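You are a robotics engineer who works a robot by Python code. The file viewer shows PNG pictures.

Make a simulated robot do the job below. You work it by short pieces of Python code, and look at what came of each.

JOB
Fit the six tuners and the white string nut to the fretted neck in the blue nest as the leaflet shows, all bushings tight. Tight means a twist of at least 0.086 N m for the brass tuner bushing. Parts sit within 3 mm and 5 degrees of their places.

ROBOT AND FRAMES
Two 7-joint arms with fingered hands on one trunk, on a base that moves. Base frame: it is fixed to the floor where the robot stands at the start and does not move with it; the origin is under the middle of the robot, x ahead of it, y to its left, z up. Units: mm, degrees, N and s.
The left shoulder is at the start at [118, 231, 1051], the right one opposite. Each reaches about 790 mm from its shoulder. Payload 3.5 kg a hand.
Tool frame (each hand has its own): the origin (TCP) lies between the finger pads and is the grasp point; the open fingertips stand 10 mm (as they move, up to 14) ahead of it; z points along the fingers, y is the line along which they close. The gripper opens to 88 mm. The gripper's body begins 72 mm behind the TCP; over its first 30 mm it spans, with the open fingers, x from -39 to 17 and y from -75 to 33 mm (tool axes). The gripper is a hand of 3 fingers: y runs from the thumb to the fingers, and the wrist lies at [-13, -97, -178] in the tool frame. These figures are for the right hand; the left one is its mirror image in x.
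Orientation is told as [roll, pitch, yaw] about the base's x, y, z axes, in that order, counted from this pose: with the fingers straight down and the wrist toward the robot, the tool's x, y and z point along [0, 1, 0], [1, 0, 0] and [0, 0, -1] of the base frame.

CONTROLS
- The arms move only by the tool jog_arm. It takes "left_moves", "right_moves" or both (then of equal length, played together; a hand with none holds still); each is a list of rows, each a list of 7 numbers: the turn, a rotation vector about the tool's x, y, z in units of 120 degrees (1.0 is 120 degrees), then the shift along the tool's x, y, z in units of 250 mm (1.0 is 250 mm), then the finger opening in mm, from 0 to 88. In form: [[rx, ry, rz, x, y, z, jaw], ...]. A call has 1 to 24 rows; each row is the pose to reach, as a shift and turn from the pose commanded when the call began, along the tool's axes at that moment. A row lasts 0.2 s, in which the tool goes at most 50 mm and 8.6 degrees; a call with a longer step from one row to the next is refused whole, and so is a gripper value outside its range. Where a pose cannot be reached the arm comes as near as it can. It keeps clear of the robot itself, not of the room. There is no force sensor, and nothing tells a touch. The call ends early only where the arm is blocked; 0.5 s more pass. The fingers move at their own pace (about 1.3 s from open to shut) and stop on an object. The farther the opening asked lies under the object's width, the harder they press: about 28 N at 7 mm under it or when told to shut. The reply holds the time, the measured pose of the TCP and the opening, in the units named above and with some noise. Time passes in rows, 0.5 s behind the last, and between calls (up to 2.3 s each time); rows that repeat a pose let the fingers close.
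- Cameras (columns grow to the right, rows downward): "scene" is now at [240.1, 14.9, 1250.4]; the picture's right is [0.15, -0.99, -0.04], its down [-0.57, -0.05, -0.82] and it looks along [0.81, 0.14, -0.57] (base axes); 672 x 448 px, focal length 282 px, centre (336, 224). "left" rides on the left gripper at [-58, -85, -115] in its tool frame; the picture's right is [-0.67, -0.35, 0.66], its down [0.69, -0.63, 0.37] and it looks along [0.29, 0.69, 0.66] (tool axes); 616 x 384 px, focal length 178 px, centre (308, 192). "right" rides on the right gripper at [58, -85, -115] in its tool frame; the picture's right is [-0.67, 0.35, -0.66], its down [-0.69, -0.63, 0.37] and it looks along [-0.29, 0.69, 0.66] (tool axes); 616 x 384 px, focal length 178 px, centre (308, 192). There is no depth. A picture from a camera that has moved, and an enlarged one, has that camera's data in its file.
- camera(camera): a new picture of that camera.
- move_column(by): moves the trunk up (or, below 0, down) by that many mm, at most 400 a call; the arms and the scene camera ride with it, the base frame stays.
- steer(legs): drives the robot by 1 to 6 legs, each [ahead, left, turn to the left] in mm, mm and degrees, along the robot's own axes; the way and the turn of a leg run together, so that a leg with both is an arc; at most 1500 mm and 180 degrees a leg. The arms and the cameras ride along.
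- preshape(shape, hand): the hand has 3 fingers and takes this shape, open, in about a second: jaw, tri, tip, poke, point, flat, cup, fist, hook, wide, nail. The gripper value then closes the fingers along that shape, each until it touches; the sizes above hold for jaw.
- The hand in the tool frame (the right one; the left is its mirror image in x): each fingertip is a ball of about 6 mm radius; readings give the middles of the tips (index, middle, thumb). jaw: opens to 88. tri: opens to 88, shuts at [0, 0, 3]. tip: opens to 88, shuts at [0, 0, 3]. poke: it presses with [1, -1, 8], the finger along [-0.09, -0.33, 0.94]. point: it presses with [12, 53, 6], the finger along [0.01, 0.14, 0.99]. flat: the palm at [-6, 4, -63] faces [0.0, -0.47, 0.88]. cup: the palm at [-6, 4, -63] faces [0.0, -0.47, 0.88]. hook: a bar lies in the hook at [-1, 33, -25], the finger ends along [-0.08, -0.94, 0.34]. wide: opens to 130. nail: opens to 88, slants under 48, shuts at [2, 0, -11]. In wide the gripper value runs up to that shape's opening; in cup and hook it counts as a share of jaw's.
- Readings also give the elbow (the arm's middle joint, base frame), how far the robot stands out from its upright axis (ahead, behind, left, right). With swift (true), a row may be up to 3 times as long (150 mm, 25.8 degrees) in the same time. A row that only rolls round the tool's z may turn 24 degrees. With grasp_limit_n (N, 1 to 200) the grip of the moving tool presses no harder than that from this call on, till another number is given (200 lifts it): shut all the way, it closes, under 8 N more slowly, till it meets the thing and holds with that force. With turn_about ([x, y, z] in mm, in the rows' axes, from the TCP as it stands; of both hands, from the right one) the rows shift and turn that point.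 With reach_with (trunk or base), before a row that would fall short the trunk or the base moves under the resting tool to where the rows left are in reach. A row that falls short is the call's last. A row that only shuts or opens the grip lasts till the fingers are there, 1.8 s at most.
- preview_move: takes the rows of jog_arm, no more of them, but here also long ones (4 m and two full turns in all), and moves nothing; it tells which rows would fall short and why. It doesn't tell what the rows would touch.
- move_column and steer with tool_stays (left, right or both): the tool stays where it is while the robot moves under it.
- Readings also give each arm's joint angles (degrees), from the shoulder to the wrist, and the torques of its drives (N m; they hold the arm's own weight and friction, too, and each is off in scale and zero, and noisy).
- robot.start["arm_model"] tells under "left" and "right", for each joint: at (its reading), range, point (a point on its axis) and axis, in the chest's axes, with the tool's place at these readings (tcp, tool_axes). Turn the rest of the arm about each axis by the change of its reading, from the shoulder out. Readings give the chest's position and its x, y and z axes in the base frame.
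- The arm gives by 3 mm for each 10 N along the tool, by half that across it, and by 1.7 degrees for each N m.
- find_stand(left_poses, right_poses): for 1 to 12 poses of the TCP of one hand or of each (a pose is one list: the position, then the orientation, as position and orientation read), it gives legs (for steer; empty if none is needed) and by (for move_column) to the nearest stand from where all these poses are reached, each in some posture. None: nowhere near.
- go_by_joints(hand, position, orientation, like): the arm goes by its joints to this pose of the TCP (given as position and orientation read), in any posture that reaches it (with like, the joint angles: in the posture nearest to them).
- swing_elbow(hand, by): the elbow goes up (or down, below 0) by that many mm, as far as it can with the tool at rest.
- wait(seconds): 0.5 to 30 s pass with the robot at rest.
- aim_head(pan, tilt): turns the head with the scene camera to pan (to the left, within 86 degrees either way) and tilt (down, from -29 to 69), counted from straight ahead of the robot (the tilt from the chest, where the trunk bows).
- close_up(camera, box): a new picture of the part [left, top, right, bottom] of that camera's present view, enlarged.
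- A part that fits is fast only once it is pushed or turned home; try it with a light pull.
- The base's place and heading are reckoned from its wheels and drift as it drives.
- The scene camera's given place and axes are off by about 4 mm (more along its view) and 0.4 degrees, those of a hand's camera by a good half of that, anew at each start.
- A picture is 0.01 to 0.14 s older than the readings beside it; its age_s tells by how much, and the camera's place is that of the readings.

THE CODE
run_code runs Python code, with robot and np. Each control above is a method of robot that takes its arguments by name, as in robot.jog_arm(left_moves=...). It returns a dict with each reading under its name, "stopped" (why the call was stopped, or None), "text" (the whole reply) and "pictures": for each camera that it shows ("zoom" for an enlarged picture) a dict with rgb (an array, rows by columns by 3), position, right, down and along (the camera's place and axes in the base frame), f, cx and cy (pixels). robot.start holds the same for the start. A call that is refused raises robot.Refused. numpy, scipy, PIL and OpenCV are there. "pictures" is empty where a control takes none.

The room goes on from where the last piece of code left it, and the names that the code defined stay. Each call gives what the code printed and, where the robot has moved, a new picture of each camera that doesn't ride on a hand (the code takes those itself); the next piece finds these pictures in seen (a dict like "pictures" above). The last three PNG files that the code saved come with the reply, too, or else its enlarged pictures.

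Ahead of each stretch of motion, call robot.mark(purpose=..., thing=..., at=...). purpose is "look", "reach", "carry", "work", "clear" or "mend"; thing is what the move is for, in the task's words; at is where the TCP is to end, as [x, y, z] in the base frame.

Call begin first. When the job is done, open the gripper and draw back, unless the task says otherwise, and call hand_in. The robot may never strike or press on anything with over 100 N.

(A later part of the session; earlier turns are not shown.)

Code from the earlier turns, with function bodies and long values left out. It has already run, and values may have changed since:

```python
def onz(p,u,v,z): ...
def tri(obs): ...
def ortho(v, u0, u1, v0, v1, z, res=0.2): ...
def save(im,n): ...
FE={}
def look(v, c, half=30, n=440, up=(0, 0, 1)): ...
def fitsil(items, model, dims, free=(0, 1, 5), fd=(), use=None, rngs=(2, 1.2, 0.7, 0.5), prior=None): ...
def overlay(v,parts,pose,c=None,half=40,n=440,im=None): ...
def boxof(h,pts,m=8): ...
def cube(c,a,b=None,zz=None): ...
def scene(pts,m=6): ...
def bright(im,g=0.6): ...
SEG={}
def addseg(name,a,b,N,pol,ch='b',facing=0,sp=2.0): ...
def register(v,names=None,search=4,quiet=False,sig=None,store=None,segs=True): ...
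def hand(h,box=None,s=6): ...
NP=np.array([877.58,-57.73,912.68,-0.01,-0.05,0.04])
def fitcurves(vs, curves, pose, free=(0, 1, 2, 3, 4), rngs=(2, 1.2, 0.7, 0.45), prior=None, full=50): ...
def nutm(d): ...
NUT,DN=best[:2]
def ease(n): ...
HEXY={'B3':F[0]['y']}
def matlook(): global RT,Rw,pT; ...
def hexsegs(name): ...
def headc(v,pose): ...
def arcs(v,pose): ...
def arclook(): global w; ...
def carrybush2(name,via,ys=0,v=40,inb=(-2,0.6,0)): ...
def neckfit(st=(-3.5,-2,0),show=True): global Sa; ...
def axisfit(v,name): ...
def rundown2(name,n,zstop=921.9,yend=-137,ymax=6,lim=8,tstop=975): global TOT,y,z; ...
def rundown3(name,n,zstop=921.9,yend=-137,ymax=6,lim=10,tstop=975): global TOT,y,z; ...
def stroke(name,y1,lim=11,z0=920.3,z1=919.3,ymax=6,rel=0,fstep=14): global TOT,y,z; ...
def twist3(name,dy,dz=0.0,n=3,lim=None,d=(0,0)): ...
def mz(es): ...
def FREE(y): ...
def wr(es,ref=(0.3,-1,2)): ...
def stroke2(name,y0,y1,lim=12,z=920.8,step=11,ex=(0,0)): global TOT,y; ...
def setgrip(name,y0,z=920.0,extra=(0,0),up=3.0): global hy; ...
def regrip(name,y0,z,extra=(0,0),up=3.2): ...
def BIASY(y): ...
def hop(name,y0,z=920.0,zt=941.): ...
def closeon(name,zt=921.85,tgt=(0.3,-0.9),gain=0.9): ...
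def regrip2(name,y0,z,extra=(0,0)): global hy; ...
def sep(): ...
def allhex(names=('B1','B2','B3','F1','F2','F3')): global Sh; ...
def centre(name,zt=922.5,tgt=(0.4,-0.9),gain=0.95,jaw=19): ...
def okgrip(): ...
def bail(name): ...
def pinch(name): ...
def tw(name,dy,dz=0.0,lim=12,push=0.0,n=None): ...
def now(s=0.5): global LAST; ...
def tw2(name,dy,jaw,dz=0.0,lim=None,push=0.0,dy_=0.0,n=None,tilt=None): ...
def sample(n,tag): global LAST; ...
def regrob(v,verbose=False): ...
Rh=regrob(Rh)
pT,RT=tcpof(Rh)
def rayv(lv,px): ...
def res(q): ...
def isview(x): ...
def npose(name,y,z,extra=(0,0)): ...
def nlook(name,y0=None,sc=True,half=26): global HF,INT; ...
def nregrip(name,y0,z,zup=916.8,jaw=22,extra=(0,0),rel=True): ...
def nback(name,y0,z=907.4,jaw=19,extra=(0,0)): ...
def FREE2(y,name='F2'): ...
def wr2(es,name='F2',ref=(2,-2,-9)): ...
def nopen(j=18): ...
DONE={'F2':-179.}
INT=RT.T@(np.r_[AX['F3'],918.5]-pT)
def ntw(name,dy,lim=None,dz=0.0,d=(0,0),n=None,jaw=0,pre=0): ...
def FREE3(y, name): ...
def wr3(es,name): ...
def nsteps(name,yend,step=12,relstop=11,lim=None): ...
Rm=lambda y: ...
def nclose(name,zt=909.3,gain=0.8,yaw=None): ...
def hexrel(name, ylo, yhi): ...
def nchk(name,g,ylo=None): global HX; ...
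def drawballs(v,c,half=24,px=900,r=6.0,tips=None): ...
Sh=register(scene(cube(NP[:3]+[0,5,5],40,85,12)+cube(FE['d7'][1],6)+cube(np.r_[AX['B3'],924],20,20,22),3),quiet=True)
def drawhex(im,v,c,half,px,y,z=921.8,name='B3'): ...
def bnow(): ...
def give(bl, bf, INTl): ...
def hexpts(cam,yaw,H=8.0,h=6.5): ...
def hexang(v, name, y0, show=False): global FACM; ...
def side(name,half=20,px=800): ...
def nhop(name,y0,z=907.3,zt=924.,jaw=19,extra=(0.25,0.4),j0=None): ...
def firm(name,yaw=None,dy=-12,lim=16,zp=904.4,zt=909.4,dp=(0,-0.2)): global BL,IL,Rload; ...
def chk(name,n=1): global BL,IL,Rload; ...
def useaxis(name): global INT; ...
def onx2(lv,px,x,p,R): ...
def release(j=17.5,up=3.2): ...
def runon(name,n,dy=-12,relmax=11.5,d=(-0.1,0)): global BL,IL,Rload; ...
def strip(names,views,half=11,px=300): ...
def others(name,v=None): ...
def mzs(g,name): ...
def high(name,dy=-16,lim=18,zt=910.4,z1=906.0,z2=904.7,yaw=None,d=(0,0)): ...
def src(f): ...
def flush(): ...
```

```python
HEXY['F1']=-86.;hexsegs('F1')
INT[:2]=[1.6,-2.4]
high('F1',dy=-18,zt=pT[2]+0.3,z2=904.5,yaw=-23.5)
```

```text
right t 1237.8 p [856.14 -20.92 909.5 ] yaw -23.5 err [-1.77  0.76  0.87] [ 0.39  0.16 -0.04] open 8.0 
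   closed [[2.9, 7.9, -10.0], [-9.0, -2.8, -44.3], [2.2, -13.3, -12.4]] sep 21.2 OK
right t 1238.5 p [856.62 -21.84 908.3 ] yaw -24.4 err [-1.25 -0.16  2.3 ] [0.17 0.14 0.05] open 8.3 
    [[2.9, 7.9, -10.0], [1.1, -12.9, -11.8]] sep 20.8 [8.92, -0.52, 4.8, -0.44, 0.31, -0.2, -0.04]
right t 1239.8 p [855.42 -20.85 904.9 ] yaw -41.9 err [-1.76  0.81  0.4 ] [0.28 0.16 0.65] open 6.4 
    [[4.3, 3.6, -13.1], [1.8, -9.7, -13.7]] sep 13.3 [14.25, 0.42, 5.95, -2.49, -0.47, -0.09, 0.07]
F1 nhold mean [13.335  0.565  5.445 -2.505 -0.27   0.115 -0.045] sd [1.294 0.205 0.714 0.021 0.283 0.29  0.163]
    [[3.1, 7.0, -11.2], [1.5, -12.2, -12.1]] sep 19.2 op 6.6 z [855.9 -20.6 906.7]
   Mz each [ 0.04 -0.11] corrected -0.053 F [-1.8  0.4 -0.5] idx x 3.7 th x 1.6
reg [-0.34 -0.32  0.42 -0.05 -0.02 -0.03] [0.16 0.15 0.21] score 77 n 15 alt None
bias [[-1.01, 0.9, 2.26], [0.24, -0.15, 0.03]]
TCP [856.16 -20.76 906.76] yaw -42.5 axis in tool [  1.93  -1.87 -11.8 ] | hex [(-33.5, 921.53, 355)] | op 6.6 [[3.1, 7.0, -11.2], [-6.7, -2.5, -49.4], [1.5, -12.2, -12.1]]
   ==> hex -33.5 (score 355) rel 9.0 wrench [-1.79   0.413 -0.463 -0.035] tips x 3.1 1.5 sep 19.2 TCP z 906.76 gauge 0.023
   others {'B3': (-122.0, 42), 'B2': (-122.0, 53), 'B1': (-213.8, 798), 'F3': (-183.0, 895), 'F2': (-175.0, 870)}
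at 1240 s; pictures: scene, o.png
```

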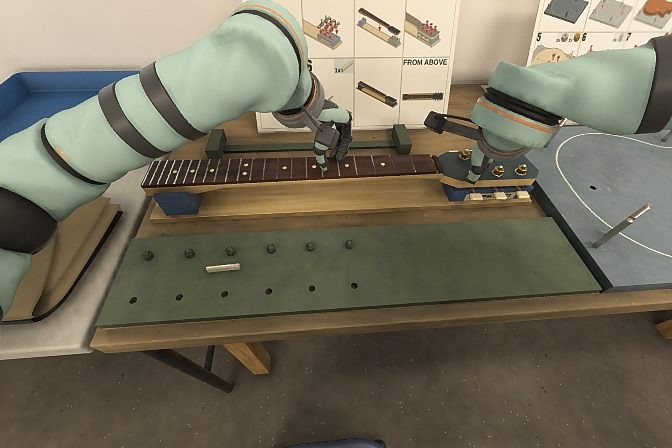

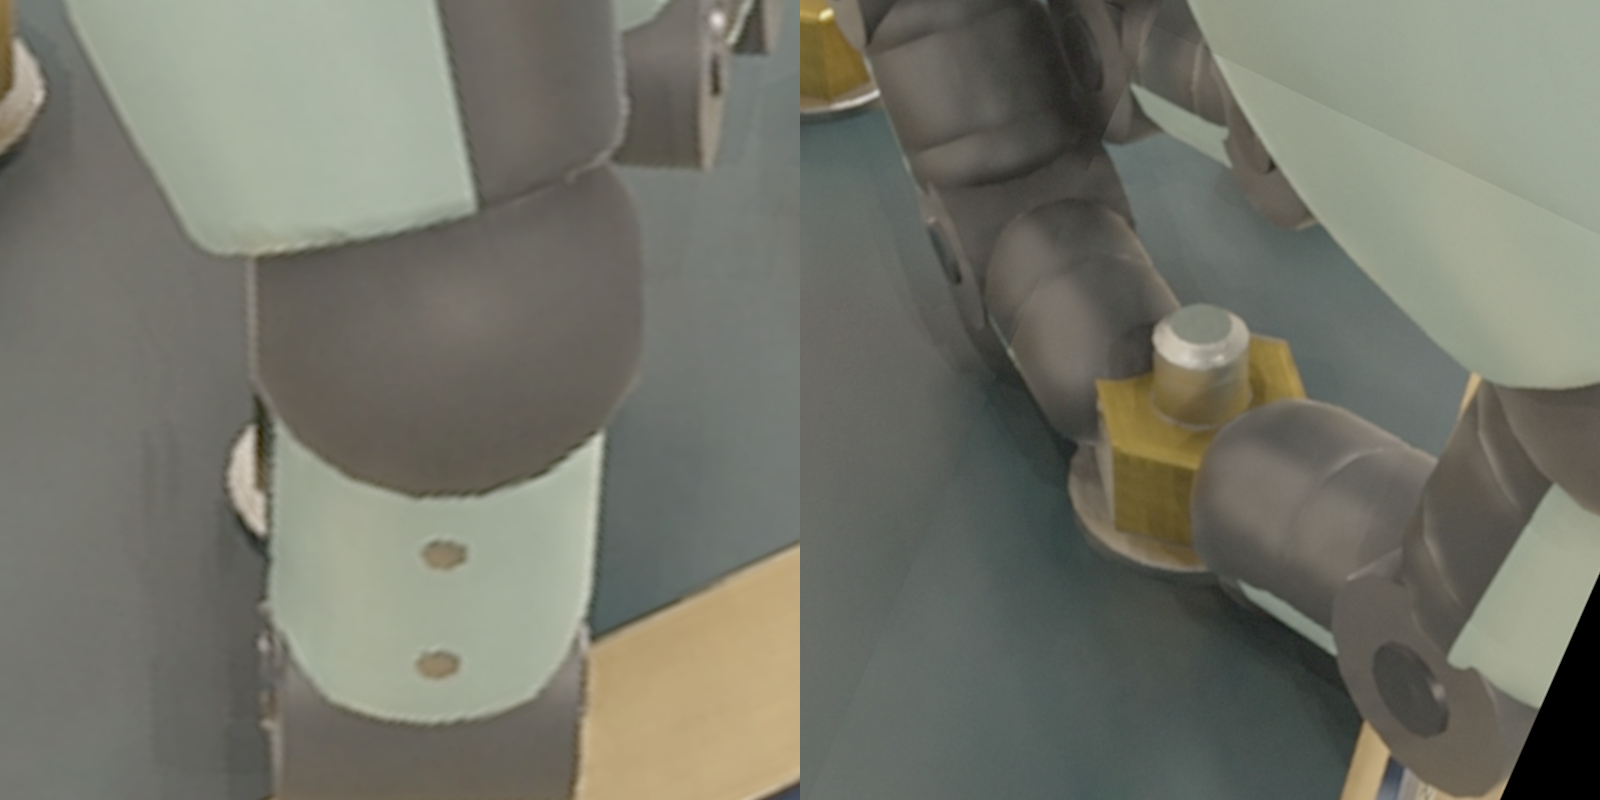

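```python
release(17.5,4.4);nlook('F1',-33);others('F1',Sh);print(hexang(Rh,'F1',-33))
```

```text
right t 1241.9 p [854.9  -21.87 908.7 ] yaw -42.5 err [-2.27 -0.2  -0.2 ] [ 0.07  0.07 -0.05] open 19.1 
reg [ 0.84  0.28  0.   -0.02 -0.01  0.  ] [0.16 0.17 0.19] score 85 n 15 alt None
bias [[-0.84, -0.33, 0.38], [0.05, 0.07, -0.05]]
TCP [856.33 -21.99 909.28] yaw -42.5 axis in tool [ 2.66 -2.91 -9.33] | hex [(-66.0, 920.7, 0), (-33.0, 921.8, 449)] | op 19.1 [[2.4, 14.9, -9.9], [-5.9, -3.0, -40.2], [2.1, -15.2, -10.7]]
   others {'B3': (-94.5, 6), 'B2': (-184.5, 0), 'B1': (-213.3, 769), 'F3': (-183.5, 897), 'F2': (-174.0, 867)}
[(-31.5, 521), (-33.0, 449)]
at 1242 s; pictures: scene, o.png
```

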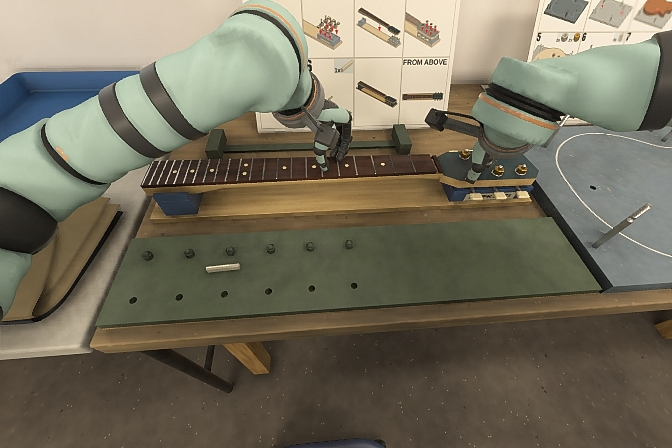

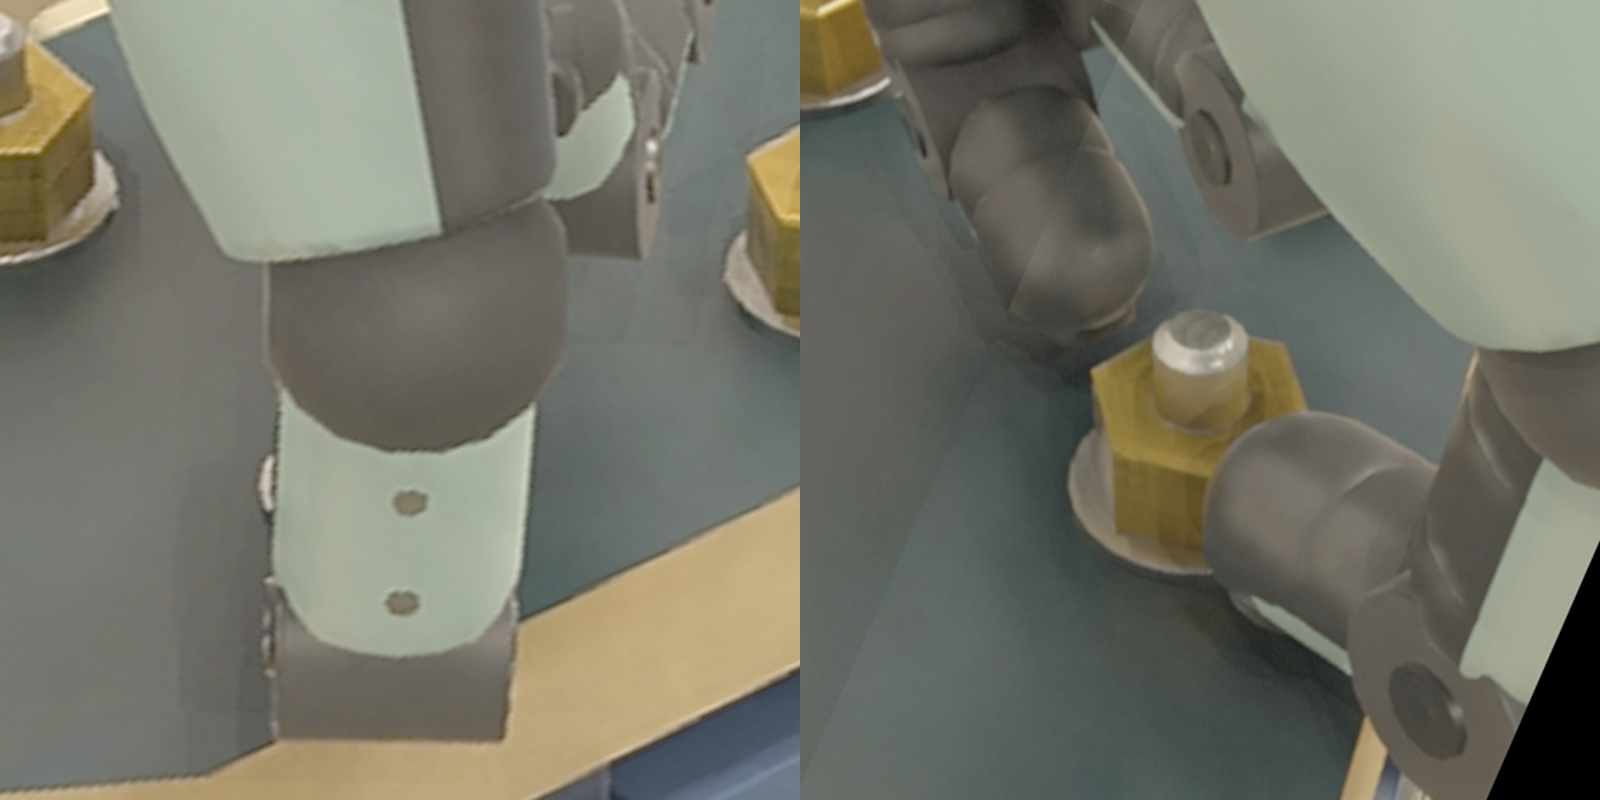

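```python
HEXY['F1']=-92.5;hexsegs('F1')
nback('F1',-30,z=909.2,jaw=17.5,extra=(0.8,-0.6))
nlook('F1',-32,sc=False);useaxis('F1')
```

```text
right t 1243.1 p [856.58 -20.53 910.2 ] yaw -30.1 err [-1.63  0.87  1.  ] [-0.09  0.05 -0.05] open 19.1 
[13.17, 0.3, 6.21, -2.68, -0.37, -0.11, -0.05]
reg [ 0.47 -0.51 -0.26 -0.02  0.03  0.01] [0.17 0.2  0.21] score 65 n 14 alt (59, array([-0.2,  0.3,  0.5]))
bias [[-1.12, 0.59, 1.36], [-0.1, 0.08, -0.04]]
TCP [857.08 -20.8  910.56] yaw -30.0 axis in tool [ 1.87 -2.35 -8.03] | hex [(-34.0, 922.0, 468)] | op 19.1 [[2.4, 14.9, -9.9], [-5.9, -3.0, -40.2], [2.1, -15.2, -10.7]]
axis [855.48 -18.36] in tool [ 1.29 -2.34 -8.03]
at 1243 s; pictures: scene, o.png
```

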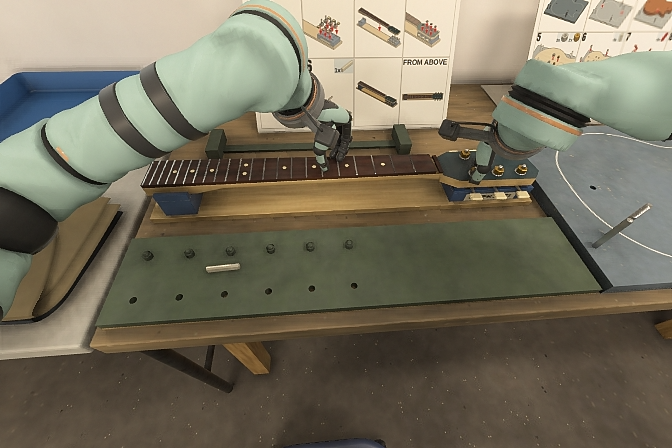

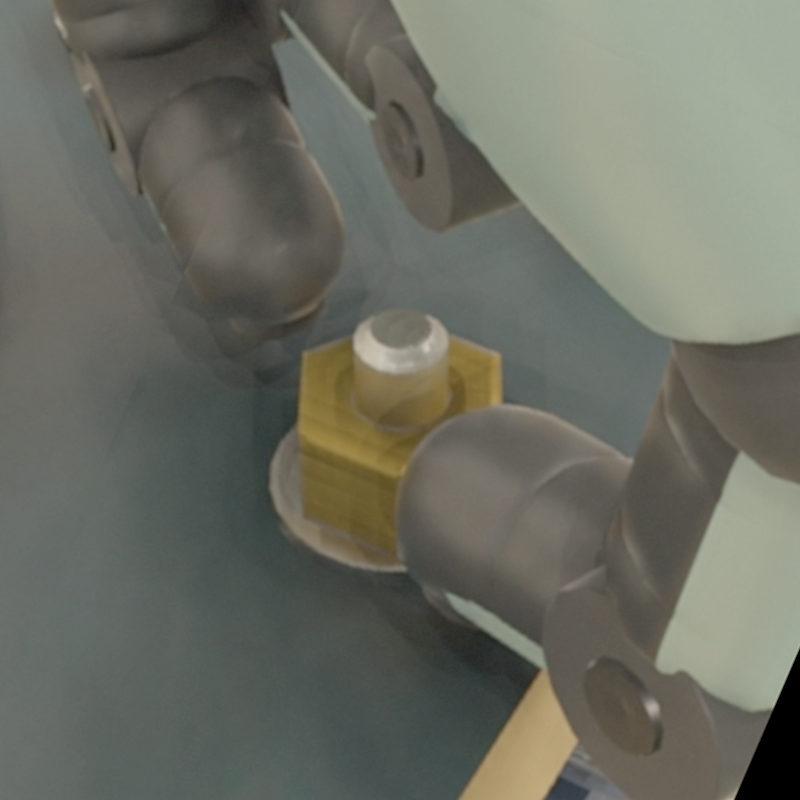

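```python
INT[:2]=[1.4,-2.1]
high('F1',dy=-18,zt=pT[2]-0.45,z2=904.6,yaw=-31.5,lim=17)
```

```text
right t 1244.5 p [855.93 -20.85 911.  ] yaw -31.4 err [-1.76  1.02  2.17] [0.02 0.22 0.05] open 7.5 
   closed [[3.0, 8.6, -10.5], [-7.3, -2.3, -42.6], [2.2, -13.5, -10.6]] sep 22.1 OK
right t 1245.0 p [855.63 -20.91 910.5 ] yaw -32.4 err [-2.01  0.96  4.5 ] [0.19 0.12 0.05] open 8.2 
    [[3.0, 8.6, -10.5], [1.9, -13.1, -12.2]] sep 21.7 [9.51, -0.91, 3.33, -0.07, 0.84, 0.52, -0.18]
right t 1246.1 p [855.24 -20.48 909.9 ] yaw -50.3 err [-1.72  1.24  5.3 ] [ 0.19 -0.23  0.26] open 7.6 
    [[4.8, 8.4, -10.0], [-1.1, -12.9, -12.5]] sep 21.3 [8.78, -0.88, 2.73, 0.02, 1.19, 0.53, -0.01]
F1 nhold mean [ 8.815 -0.76   2.715  0.36   1.17   0.525 -0.03 ] sd [0.049 0.17  0.021 0.481 0.028 0.007 0.028]
    [[4.8, 8.4, -10.0], [-1.1, -12.9, -12.5]] sep 21.3 op 7.6 z [855.2 -20.5 909.9]
   Mz each [0.2  0.16] corrected 0.151 F [-2.6 -3.1 10.4] idx x 4.8 th x -1.1
reg [ 0.36 -0.19  0.32 -0.01 -0.01  0.06] [0.16 0.17 0.18] score 80 n 14 alt (20, array([-0.7,  1.8,  0.2]))
bias [[-0.61, 0.91, 5.19], [0.1, -0.3, 0.22]]
TCP [856.35 -20.8  909.79] yaw -50.3 axis in tool [ 1.47 -2.33 -8.79] | hex [(-33.99999999999999, 921.6, 368)] | op 7.6 [[4.8, 8.4, -10.0], [-6.9, -1.7, -48.3], [-1.1, -12.9, -12.5]]
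   ==> hex -34.0 (score 367) rel 16.3 wrench [-2.57  -3.074 10.351  0.177] tips x 4.8 -1.1 sep 21.3 TCP z 909.79 gauge 0.130
   others {'B3': (-99.0, 294), 'B2': (-184.5, 0), 'B1': (-213.8, 712), 'F3': (-183.0, 879), 'F2': (-175.5, 855)}
at 1247 s; pictures: scene, o.png
```

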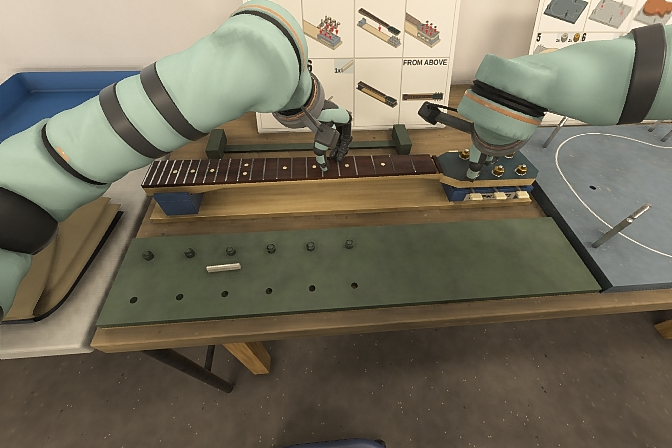

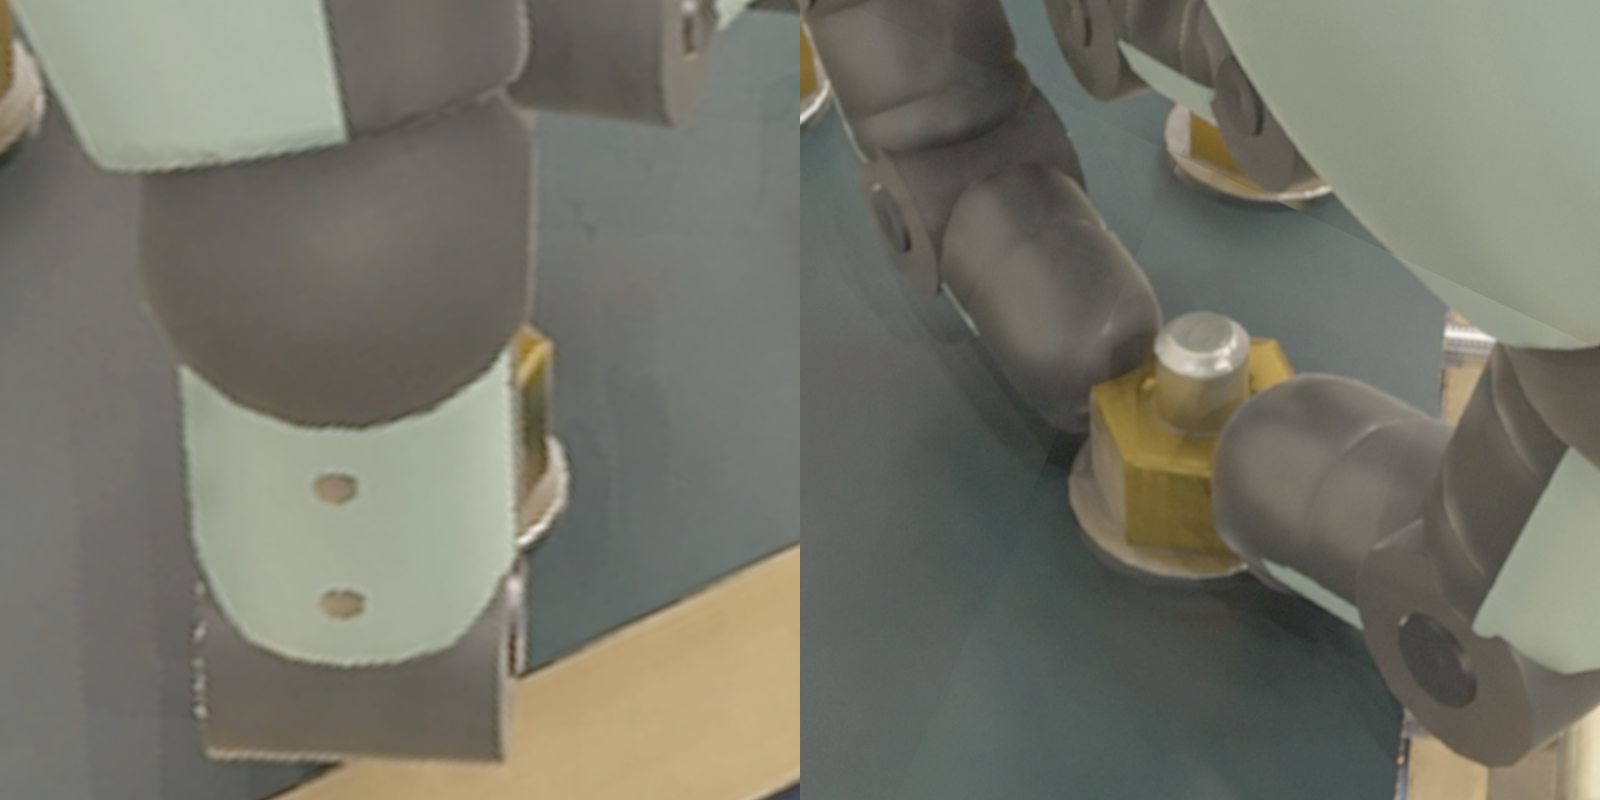

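```python
ntw('F1',-5,n=1,d=(-0.1,0))
chk('F1',1);others('F1')
```

```text
right t 1247.1 p [855.3  -20.26 909.9 ] yaw -54.9 err [-1.4   1.41  5.3 ] [ 0.39 -0.21  0.66] open 7.5 
    [[4.8, 8.4, -10.0], [-1.1, -12.9, -12.5]] sep 21.3 [8.35, -0.65, 3.46, 0.2, 1.06, 0.66, -0.02]
F1 nhold mean [ 8.59  -0.425  3.2    0.24   1.145  0.68  -0.03 ] sd [0.339 0.318 0.368 0.057 0.12  0.028 0.014]
    [[4.8, 8.4, -10.0], [-1.1, -12.9, -12.5]] sep 21.3 op 7.6 z [855.3 -20.3 909.9]
   Mz each [0.2  0.19] corrected 0.161 F [-3.5 -2.7  9.8] idx x 4.8 th x -1.1
reg [ 0.26 -1.15 -0.62 -0.02  0.01  0.  ] [0.17 0.16 0.18] score 77 n 15 alt None
bias [[-0.35, 0.9, 5.23], [0.37, -0.21, 0.66]]
TCP [856.35 -20.78 909.83] yaw -54.8 axis in tool [ 1.25 -2.47 -8.74] | hex [(-35.5, 921.5, 365)] | op 7.6 [[4.8, 8.4, -10.0], [-6.9, -1.7, -48.3], [-1.1, -12.9, -12.5]]
   ==> hex -35.0 (score 356) rel 19.8 wrench [-3.516 -2.661  9.816  0.197] tips x 4.8 -1.1 sep 21.3 TCP z 909.83 gauge 0.136
   others {'B3': (-104.0, 593), 'B2': (-184.5, 0), 'B1': (-214.8, 606), 'F3': (-183.0, 910), 'F2': (-175.0, 855)}
at 1248 s; pictures: scene, o.png
```

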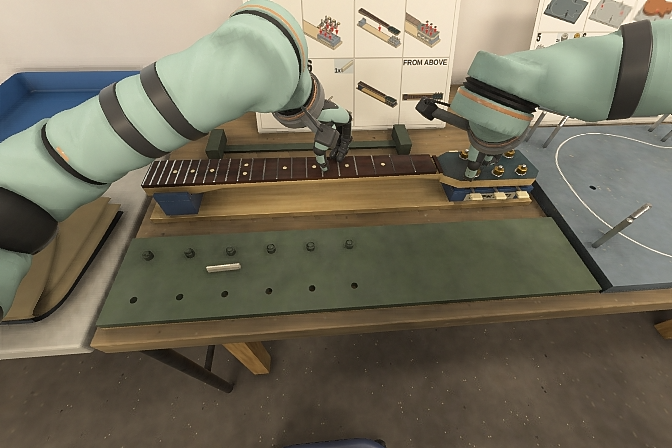

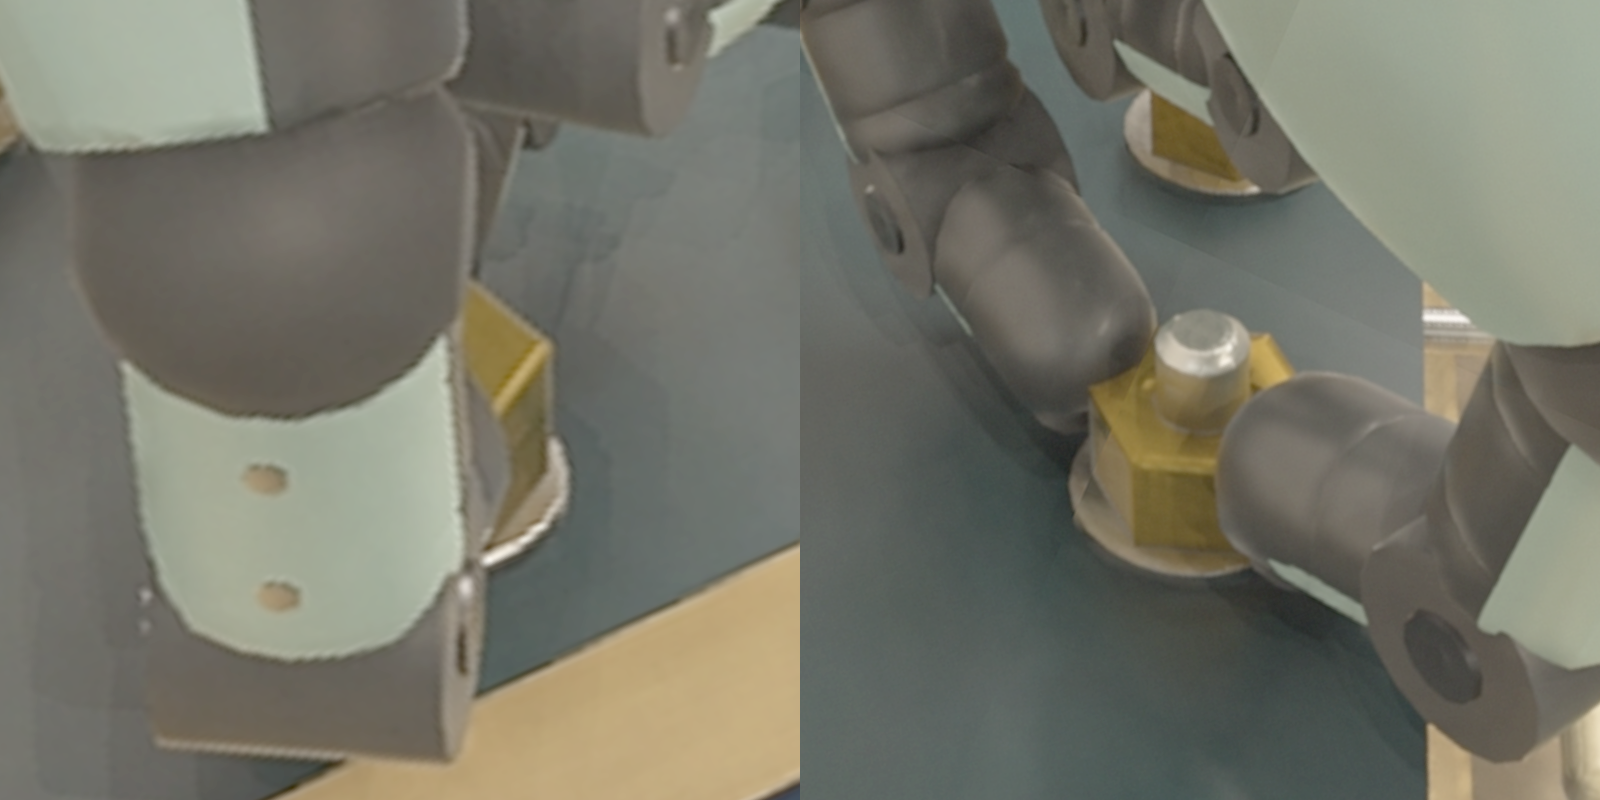

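```python
release(17.5,4.4)
HEXY['F1']=-93.;hexsegs('F1');DONE['F1']=-93.
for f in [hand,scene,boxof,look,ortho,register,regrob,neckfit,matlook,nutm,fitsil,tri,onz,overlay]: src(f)
print(DN,NUT,{k:FE[k] for k in FE})
print([k for k in SEG if not k.startswith('hx')])
```

```text
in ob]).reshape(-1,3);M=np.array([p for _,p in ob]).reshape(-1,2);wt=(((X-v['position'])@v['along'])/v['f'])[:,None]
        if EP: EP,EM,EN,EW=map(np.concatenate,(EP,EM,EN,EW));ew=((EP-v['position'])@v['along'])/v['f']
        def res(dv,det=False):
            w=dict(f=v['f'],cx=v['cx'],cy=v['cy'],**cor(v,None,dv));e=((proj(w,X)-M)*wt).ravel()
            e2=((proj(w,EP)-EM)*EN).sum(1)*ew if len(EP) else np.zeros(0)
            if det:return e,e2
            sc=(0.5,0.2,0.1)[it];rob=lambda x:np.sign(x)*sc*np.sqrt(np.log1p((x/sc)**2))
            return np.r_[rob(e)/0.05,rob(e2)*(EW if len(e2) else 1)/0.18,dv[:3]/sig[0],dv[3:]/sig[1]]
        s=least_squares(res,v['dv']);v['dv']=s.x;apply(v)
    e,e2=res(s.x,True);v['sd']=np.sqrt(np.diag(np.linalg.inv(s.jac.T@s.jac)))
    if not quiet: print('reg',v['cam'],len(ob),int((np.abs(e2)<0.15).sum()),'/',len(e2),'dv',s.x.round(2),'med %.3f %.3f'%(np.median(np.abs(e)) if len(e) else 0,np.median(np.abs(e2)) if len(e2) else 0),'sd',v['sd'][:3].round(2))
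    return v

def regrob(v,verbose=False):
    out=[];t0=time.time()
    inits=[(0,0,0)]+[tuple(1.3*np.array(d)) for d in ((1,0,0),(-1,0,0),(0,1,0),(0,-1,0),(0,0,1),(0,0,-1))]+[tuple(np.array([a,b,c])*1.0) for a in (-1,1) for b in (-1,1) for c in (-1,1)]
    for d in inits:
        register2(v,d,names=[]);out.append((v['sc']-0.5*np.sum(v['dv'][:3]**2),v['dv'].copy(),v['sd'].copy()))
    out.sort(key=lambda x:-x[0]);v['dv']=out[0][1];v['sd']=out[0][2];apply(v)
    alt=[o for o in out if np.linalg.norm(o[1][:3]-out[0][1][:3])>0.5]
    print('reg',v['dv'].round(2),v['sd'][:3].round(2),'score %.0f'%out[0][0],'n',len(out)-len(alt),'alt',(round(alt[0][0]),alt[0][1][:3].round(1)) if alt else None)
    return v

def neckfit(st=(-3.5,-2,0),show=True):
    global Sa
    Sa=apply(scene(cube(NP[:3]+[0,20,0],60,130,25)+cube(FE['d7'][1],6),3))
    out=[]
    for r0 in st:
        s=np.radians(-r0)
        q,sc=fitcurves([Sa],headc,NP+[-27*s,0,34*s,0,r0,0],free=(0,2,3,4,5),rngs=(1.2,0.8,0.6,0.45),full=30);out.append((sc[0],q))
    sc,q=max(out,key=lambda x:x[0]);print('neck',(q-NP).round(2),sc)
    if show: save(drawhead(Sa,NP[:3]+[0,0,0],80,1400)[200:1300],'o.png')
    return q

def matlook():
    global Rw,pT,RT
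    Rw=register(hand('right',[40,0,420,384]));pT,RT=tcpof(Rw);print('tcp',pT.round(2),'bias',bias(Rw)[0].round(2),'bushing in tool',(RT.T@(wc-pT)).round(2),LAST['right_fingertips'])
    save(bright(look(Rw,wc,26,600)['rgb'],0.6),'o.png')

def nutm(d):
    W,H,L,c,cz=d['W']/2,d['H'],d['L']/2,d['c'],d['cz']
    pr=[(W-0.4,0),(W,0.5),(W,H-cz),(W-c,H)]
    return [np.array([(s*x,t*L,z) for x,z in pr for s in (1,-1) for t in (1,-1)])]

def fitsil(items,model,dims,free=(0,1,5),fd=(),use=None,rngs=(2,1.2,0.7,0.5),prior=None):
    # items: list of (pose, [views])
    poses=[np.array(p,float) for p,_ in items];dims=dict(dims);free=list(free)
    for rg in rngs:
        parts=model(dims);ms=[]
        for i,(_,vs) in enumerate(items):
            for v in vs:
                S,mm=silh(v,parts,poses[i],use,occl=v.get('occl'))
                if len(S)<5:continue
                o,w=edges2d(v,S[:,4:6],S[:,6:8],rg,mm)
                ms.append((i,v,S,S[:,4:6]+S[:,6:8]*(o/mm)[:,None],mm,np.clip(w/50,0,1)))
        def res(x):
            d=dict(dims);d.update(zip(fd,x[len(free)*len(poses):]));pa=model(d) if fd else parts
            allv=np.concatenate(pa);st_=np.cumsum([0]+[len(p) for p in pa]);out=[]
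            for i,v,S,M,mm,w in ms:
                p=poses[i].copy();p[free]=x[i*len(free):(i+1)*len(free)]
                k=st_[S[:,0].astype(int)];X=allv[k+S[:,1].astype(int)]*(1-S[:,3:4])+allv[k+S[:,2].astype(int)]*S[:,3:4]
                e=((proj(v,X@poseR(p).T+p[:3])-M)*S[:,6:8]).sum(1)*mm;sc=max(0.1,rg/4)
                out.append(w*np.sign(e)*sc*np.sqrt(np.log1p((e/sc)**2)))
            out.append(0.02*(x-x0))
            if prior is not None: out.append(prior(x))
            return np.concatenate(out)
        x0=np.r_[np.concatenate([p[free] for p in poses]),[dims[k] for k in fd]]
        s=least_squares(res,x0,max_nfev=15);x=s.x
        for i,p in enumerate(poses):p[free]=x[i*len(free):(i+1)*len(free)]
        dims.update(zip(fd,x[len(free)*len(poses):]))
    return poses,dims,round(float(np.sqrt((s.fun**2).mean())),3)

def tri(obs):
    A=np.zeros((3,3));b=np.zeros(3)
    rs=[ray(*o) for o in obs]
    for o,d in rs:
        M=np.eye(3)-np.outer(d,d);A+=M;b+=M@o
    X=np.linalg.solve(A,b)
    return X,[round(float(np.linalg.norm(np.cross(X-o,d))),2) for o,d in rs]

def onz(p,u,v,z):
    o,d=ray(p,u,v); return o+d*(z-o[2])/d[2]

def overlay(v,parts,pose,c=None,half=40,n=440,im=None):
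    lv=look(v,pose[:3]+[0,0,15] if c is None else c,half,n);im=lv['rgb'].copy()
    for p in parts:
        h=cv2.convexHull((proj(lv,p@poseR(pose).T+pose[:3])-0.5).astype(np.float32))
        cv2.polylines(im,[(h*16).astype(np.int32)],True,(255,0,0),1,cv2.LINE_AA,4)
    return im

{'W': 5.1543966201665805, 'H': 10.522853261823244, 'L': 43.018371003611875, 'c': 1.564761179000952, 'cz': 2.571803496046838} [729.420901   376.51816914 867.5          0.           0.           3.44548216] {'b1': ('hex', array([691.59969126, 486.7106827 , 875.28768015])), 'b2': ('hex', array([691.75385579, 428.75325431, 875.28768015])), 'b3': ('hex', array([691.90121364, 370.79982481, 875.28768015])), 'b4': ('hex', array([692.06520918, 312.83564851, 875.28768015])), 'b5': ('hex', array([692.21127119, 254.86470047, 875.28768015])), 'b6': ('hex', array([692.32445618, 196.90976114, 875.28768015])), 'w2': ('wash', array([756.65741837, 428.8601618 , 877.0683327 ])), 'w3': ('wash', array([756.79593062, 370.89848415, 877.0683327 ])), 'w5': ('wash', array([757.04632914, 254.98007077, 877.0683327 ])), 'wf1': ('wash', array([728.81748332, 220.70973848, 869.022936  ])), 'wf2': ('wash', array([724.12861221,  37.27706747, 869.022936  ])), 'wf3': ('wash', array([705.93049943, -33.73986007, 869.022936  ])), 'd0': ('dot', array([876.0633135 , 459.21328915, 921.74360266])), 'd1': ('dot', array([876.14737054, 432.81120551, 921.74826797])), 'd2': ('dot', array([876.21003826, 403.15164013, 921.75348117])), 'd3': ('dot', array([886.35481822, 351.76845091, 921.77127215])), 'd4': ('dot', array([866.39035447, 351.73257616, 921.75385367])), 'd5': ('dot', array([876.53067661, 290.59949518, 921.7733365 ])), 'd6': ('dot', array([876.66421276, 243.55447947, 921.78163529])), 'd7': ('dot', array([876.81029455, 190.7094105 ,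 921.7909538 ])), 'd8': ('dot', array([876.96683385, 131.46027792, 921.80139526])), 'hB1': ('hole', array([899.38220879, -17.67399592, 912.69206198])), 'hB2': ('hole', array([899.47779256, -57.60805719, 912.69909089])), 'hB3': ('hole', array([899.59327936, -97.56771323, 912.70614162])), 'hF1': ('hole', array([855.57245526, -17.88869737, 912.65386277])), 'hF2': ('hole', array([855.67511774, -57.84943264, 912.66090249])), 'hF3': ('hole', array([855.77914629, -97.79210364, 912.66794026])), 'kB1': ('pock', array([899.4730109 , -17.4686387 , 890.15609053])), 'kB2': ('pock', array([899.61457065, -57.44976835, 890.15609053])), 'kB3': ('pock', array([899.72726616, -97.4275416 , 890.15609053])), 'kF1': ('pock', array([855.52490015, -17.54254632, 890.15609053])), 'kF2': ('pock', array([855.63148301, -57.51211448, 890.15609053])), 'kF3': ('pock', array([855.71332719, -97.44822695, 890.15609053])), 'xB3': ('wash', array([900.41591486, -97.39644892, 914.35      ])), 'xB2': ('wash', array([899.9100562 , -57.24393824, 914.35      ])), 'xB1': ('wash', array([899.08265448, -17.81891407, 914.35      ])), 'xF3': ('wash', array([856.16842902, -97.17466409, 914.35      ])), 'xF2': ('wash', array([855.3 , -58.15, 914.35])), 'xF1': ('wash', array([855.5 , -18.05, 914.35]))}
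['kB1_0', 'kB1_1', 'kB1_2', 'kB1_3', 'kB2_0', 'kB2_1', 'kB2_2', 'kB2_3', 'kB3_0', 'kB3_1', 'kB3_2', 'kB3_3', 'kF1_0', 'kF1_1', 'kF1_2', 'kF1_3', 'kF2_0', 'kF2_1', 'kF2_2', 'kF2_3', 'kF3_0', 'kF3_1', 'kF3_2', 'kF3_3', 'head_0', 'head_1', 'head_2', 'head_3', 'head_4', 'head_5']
at 1249 s; pictures: scene
```

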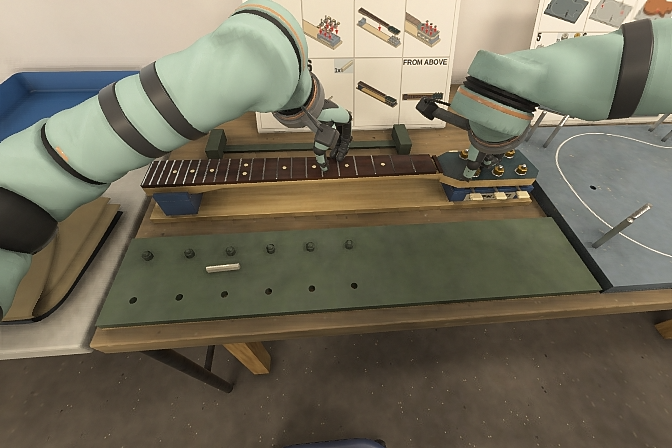

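```python
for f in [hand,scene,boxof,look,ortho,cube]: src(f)
SL=np.array([877.4,44.5,917.])
Ss=register(scene(cube(NP[:3]+[0,5,5],45,85,22)+cube(FE['d7'][1],6)+cube(SL,30,20,10),3))
b=boxof('right',cube(NP[:3]+[0,5,0],40,85,0.1)+cube(SL,30,25,10)+cube(FE['d8'][1],6),3);print(b)
Rs=register(hand('right',b))
b=boxof('left',cube(SL,40,40,10)+cube(FE['d8'][1],6),3);print(b)
ims=[bright(look(Ss,SL,30,900)['rgb'],0.55),bright(look(Rs,SL,30,900)['rgb'],0.55)]
save(np.hstack(ims),'o.png')
```

```text
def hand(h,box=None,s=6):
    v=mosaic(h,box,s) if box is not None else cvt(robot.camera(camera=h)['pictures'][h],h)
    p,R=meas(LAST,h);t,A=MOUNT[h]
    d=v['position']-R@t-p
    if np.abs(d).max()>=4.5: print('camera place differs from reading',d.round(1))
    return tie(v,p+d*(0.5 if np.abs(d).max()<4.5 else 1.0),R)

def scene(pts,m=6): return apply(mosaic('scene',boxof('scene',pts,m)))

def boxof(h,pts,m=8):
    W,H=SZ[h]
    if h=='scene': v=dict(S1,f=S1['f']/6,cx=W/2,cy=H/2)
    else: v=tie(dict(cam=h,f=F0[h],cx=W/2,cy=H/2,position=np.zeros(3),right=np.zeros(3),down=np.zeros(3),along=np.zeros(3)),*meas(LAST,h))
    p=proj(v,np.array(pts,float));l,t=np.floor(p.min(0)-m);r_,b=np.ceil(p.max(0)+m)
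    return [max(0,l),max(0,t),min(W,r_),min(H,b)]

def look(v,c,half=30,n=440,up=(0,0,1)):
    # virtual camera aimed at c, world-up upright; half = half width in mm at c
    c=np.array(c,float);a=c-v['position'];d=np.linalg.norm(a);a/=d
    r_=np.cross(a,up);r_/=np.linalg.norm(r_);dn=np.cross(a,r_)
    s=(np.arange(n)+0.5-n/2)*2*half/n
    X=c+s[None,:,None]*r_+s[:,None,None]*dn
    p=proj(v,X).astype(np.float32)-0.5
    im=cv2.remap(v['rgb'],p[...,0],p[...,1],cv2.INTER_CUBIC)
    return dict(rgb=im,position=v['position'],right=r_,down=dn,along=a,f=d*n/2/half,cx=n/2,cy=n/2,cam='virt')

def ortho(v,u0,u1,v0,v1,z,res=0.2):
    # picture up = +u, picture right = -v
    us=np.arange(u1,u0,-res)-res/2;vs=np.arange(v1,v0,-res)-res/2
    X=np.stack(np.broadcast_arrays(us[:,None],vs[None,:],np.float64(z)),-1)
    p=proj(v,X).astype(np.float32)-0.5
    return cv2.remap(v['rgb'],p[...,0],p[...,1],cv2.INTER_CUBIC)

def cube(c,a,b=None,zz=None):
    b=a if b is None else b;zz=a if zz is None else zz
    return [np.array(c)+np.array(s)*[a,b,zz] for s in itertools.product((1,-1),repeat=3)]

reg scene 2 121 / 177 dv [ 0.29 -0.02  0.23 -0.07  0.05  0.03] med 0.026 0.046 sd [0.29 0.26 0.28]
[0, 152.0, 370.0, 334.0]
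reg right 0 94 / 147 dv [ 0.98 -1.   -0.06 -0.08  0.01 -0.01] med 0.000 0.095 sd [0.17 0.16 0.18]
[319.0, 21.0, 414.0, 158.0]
at 1249 s; pictures: o.png
```

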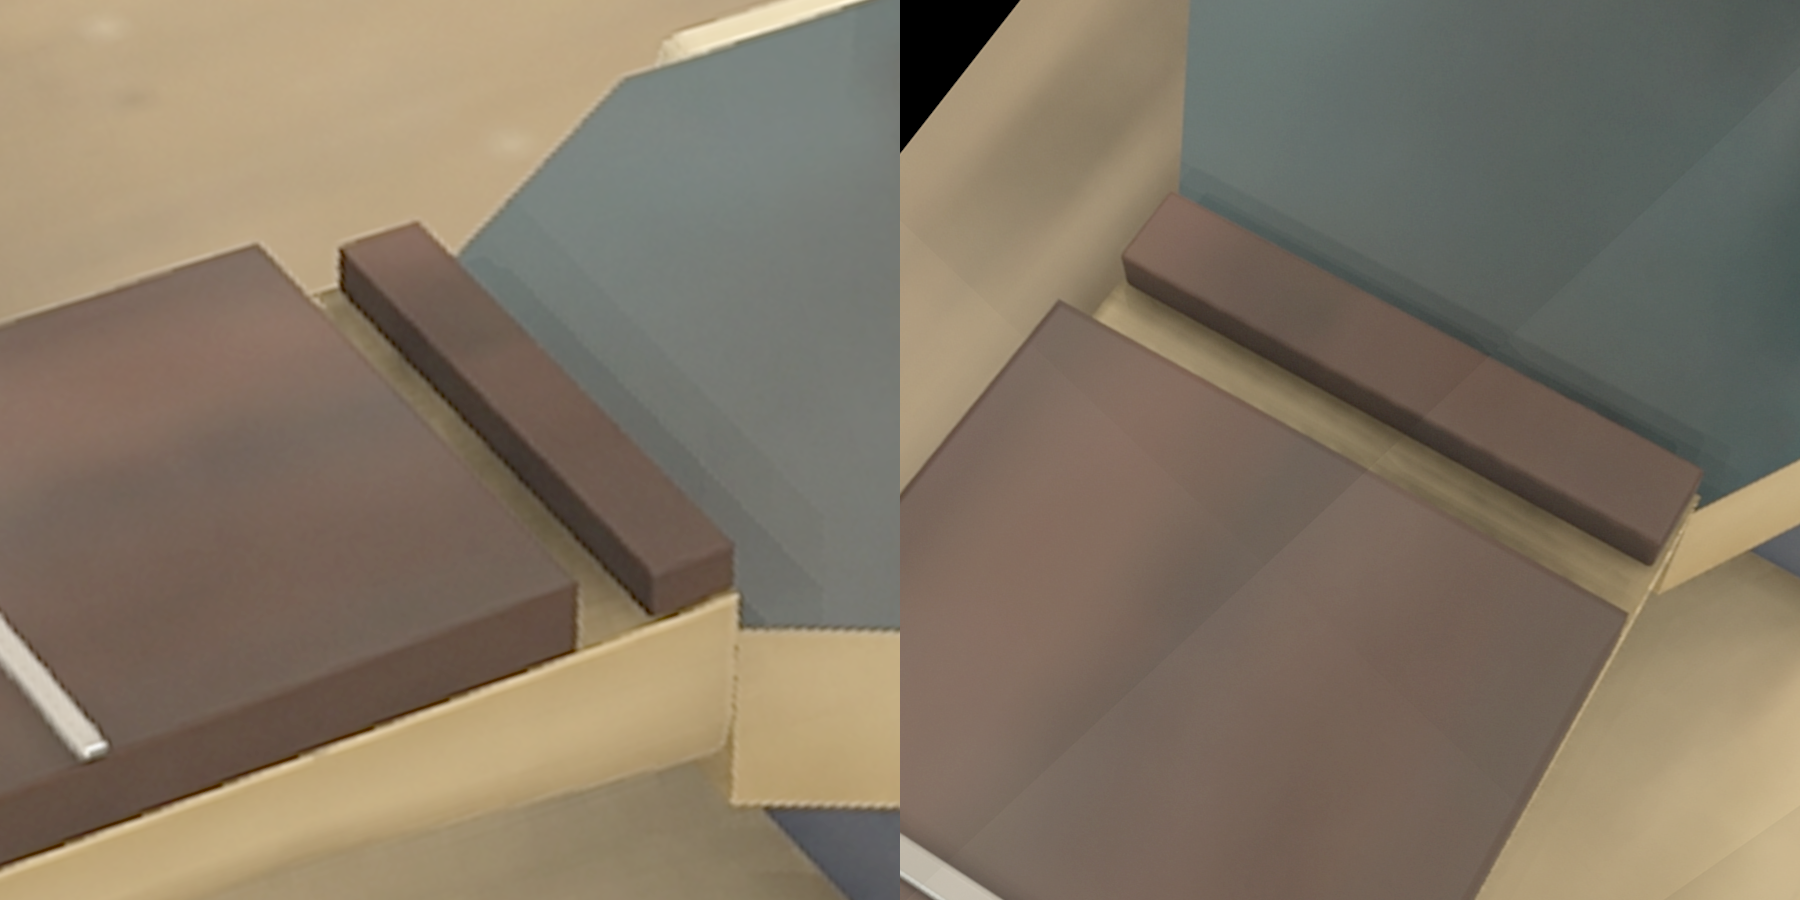

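```python
a=look(Ss,SL,30,900);b=look(Rs,SL,30,900)
C={'fb far':((258,243),(160,300)),'fb near':((577,580),(728,613)),'lg s far':((340,247),(223,257)),'lg h far':((417,222),(272,193)),'lg s near':((652,575),(757,545)),'lg h near':((733,543),(801,467)),'bot near':((653,615),(751,566)),'bot far':((341,288),(226,282))}
for k,(p,q) in C.items():
    X,e=tri([(a,*p),(b,*q)]);print(k,X.round(2),e)
print(Ss['position'],Rs['position'])
print(onz(a,577,650,915.7),onz(a,577,580,921.8))
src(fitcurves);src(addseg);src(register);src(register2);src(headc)
save(np.hstack([bright(look(Ss,[856,44.5,918],9,900)['rgb'],0.55),bright(look(Rs,[856,44.5,918],9,900)['rgb'],0.55)]),'o.png')
```

```text
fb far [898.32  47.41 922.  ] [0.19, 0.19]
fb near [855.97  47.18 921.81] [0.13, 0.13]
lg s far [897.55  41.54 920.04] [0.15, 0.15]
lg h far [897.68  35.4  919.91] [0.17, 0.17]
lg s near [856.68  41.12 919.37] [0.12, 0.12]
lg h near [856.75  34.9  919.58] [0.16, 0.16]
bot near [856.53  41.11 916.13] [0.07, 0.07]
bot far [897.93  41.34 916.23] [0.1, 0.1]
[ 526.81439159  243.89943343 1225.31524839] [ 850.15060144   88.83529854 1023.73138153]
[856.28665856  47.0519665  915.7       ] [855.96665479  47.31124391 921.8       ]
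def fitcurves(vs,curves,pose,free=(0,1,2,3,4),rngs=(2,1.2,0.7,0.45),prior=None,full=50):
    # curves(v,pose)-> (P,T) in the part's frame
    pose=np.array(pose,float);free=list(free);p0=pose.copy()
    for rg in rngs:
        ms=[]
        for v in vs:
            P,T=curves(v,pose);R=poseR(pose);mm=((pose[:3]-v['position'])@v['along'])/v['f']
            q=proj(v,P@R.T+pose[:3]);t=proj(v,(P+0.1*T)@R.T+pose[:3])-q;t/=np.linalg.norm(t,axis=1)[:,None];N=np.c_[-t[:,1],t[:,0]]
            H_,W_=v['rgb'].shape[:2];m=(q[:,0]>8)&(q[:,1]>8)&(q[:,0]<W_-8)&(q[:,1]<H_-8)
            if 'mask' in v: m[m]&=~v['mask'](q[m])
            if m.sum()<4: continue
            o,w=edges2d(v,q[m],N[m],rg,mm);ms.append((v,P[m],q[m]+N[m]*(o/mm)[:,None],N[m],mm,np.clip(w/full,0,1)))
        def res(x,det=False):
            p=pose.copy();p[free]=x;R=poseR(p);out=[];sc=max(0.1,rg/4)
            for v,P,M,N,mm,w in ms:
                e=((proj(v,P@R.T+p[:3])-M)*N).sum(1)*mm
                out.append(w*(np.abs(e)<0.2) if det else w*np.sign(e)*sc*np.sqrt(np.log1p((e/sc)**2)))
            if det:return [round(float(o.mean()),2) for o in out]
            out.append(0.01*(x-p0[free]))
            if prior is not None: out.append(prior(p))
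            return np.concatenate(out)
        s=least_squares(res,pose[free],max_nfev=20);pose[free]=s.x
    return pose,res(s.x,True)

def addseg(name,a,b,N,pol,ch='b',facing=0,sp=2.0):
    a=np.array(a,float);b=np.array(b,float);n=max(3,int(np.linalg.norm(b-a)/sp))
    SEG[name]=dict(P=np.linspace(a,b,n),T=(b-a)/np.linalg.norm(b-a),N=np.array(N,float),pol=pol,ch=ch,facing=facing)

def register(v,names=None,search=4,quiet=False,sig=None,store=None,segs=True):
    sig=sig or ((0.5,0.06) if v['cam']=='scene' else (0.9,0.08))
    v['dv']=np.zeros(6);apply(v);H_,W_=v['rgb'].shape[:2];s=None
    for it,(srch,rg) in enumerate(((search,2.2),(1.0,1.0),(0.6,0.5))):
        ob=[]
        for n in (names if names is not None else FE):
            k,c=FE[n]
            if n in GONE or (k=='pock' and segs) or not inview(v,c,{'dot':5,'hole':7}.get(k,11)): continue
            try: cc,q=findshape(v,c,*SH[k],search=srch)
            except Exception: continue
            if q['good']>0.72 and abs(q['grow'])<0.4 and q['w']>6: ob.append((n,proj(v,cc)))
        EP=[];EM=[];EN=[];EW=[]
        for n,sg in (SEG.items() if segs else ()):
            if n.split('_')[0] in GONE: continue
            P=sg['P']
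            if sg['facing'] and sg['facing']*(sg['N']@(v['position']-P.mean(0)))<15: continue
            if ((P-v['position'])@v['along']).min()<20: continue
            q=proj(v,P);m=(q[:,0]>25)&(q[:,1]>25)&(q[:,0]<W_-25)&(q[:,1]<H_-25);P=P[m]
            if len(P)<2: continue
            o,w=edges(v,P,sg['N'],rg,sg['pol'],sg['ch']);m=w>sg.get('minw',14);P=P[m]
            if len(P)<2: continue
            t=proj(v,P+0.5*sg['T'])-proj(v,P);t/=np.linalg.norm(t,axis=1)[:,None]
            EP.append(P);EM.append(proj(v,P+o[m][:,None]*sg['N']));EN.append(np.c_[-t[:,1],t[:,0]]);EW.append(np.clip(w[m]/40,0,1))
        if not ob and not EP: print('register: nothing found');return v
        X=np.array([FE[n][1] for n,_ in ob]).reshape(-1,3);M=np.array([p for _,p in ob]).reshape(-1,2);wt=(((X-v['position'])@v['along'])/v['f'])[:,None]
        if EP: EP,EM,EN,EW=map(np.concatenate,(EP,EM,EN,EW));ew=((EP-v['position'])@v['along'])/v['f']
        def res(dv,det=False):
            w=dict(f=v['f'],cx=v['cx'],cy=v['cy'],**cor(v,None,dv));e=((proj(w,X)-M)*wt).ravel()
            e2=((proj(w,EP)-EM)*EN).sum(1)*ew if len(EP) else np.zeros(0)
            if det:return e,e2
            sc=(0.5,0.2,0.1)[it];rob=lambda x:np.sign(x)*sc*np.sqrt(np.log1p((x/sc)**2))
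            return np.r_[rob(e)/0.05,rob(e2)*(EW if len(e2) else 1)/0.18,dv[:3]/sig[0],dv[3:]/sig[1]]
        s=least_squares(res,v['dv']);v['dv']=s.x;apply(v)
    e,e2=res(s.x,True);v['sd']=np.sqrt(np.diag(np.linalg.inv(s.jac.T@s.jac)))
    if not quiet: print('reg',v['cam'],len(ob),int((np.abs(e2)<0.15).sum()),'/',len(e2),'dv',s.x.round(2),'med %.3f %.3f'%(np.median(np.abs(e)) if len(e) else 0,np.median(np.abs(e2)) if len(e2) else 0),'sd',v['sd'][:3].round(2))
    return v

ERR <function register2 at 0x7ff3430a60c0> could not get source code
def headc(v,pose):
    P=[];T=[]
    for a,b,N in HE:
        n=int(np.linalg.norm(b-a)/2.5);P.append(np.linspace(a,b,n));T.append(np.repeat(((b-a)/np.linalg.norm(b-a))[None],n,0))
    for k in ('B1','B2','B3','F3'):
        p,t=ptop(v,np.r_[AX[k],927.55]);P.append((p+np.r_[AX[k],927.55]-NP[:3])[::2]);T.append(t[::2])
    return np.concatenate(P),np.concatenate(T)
at 1249 s; pictures: o.png
```

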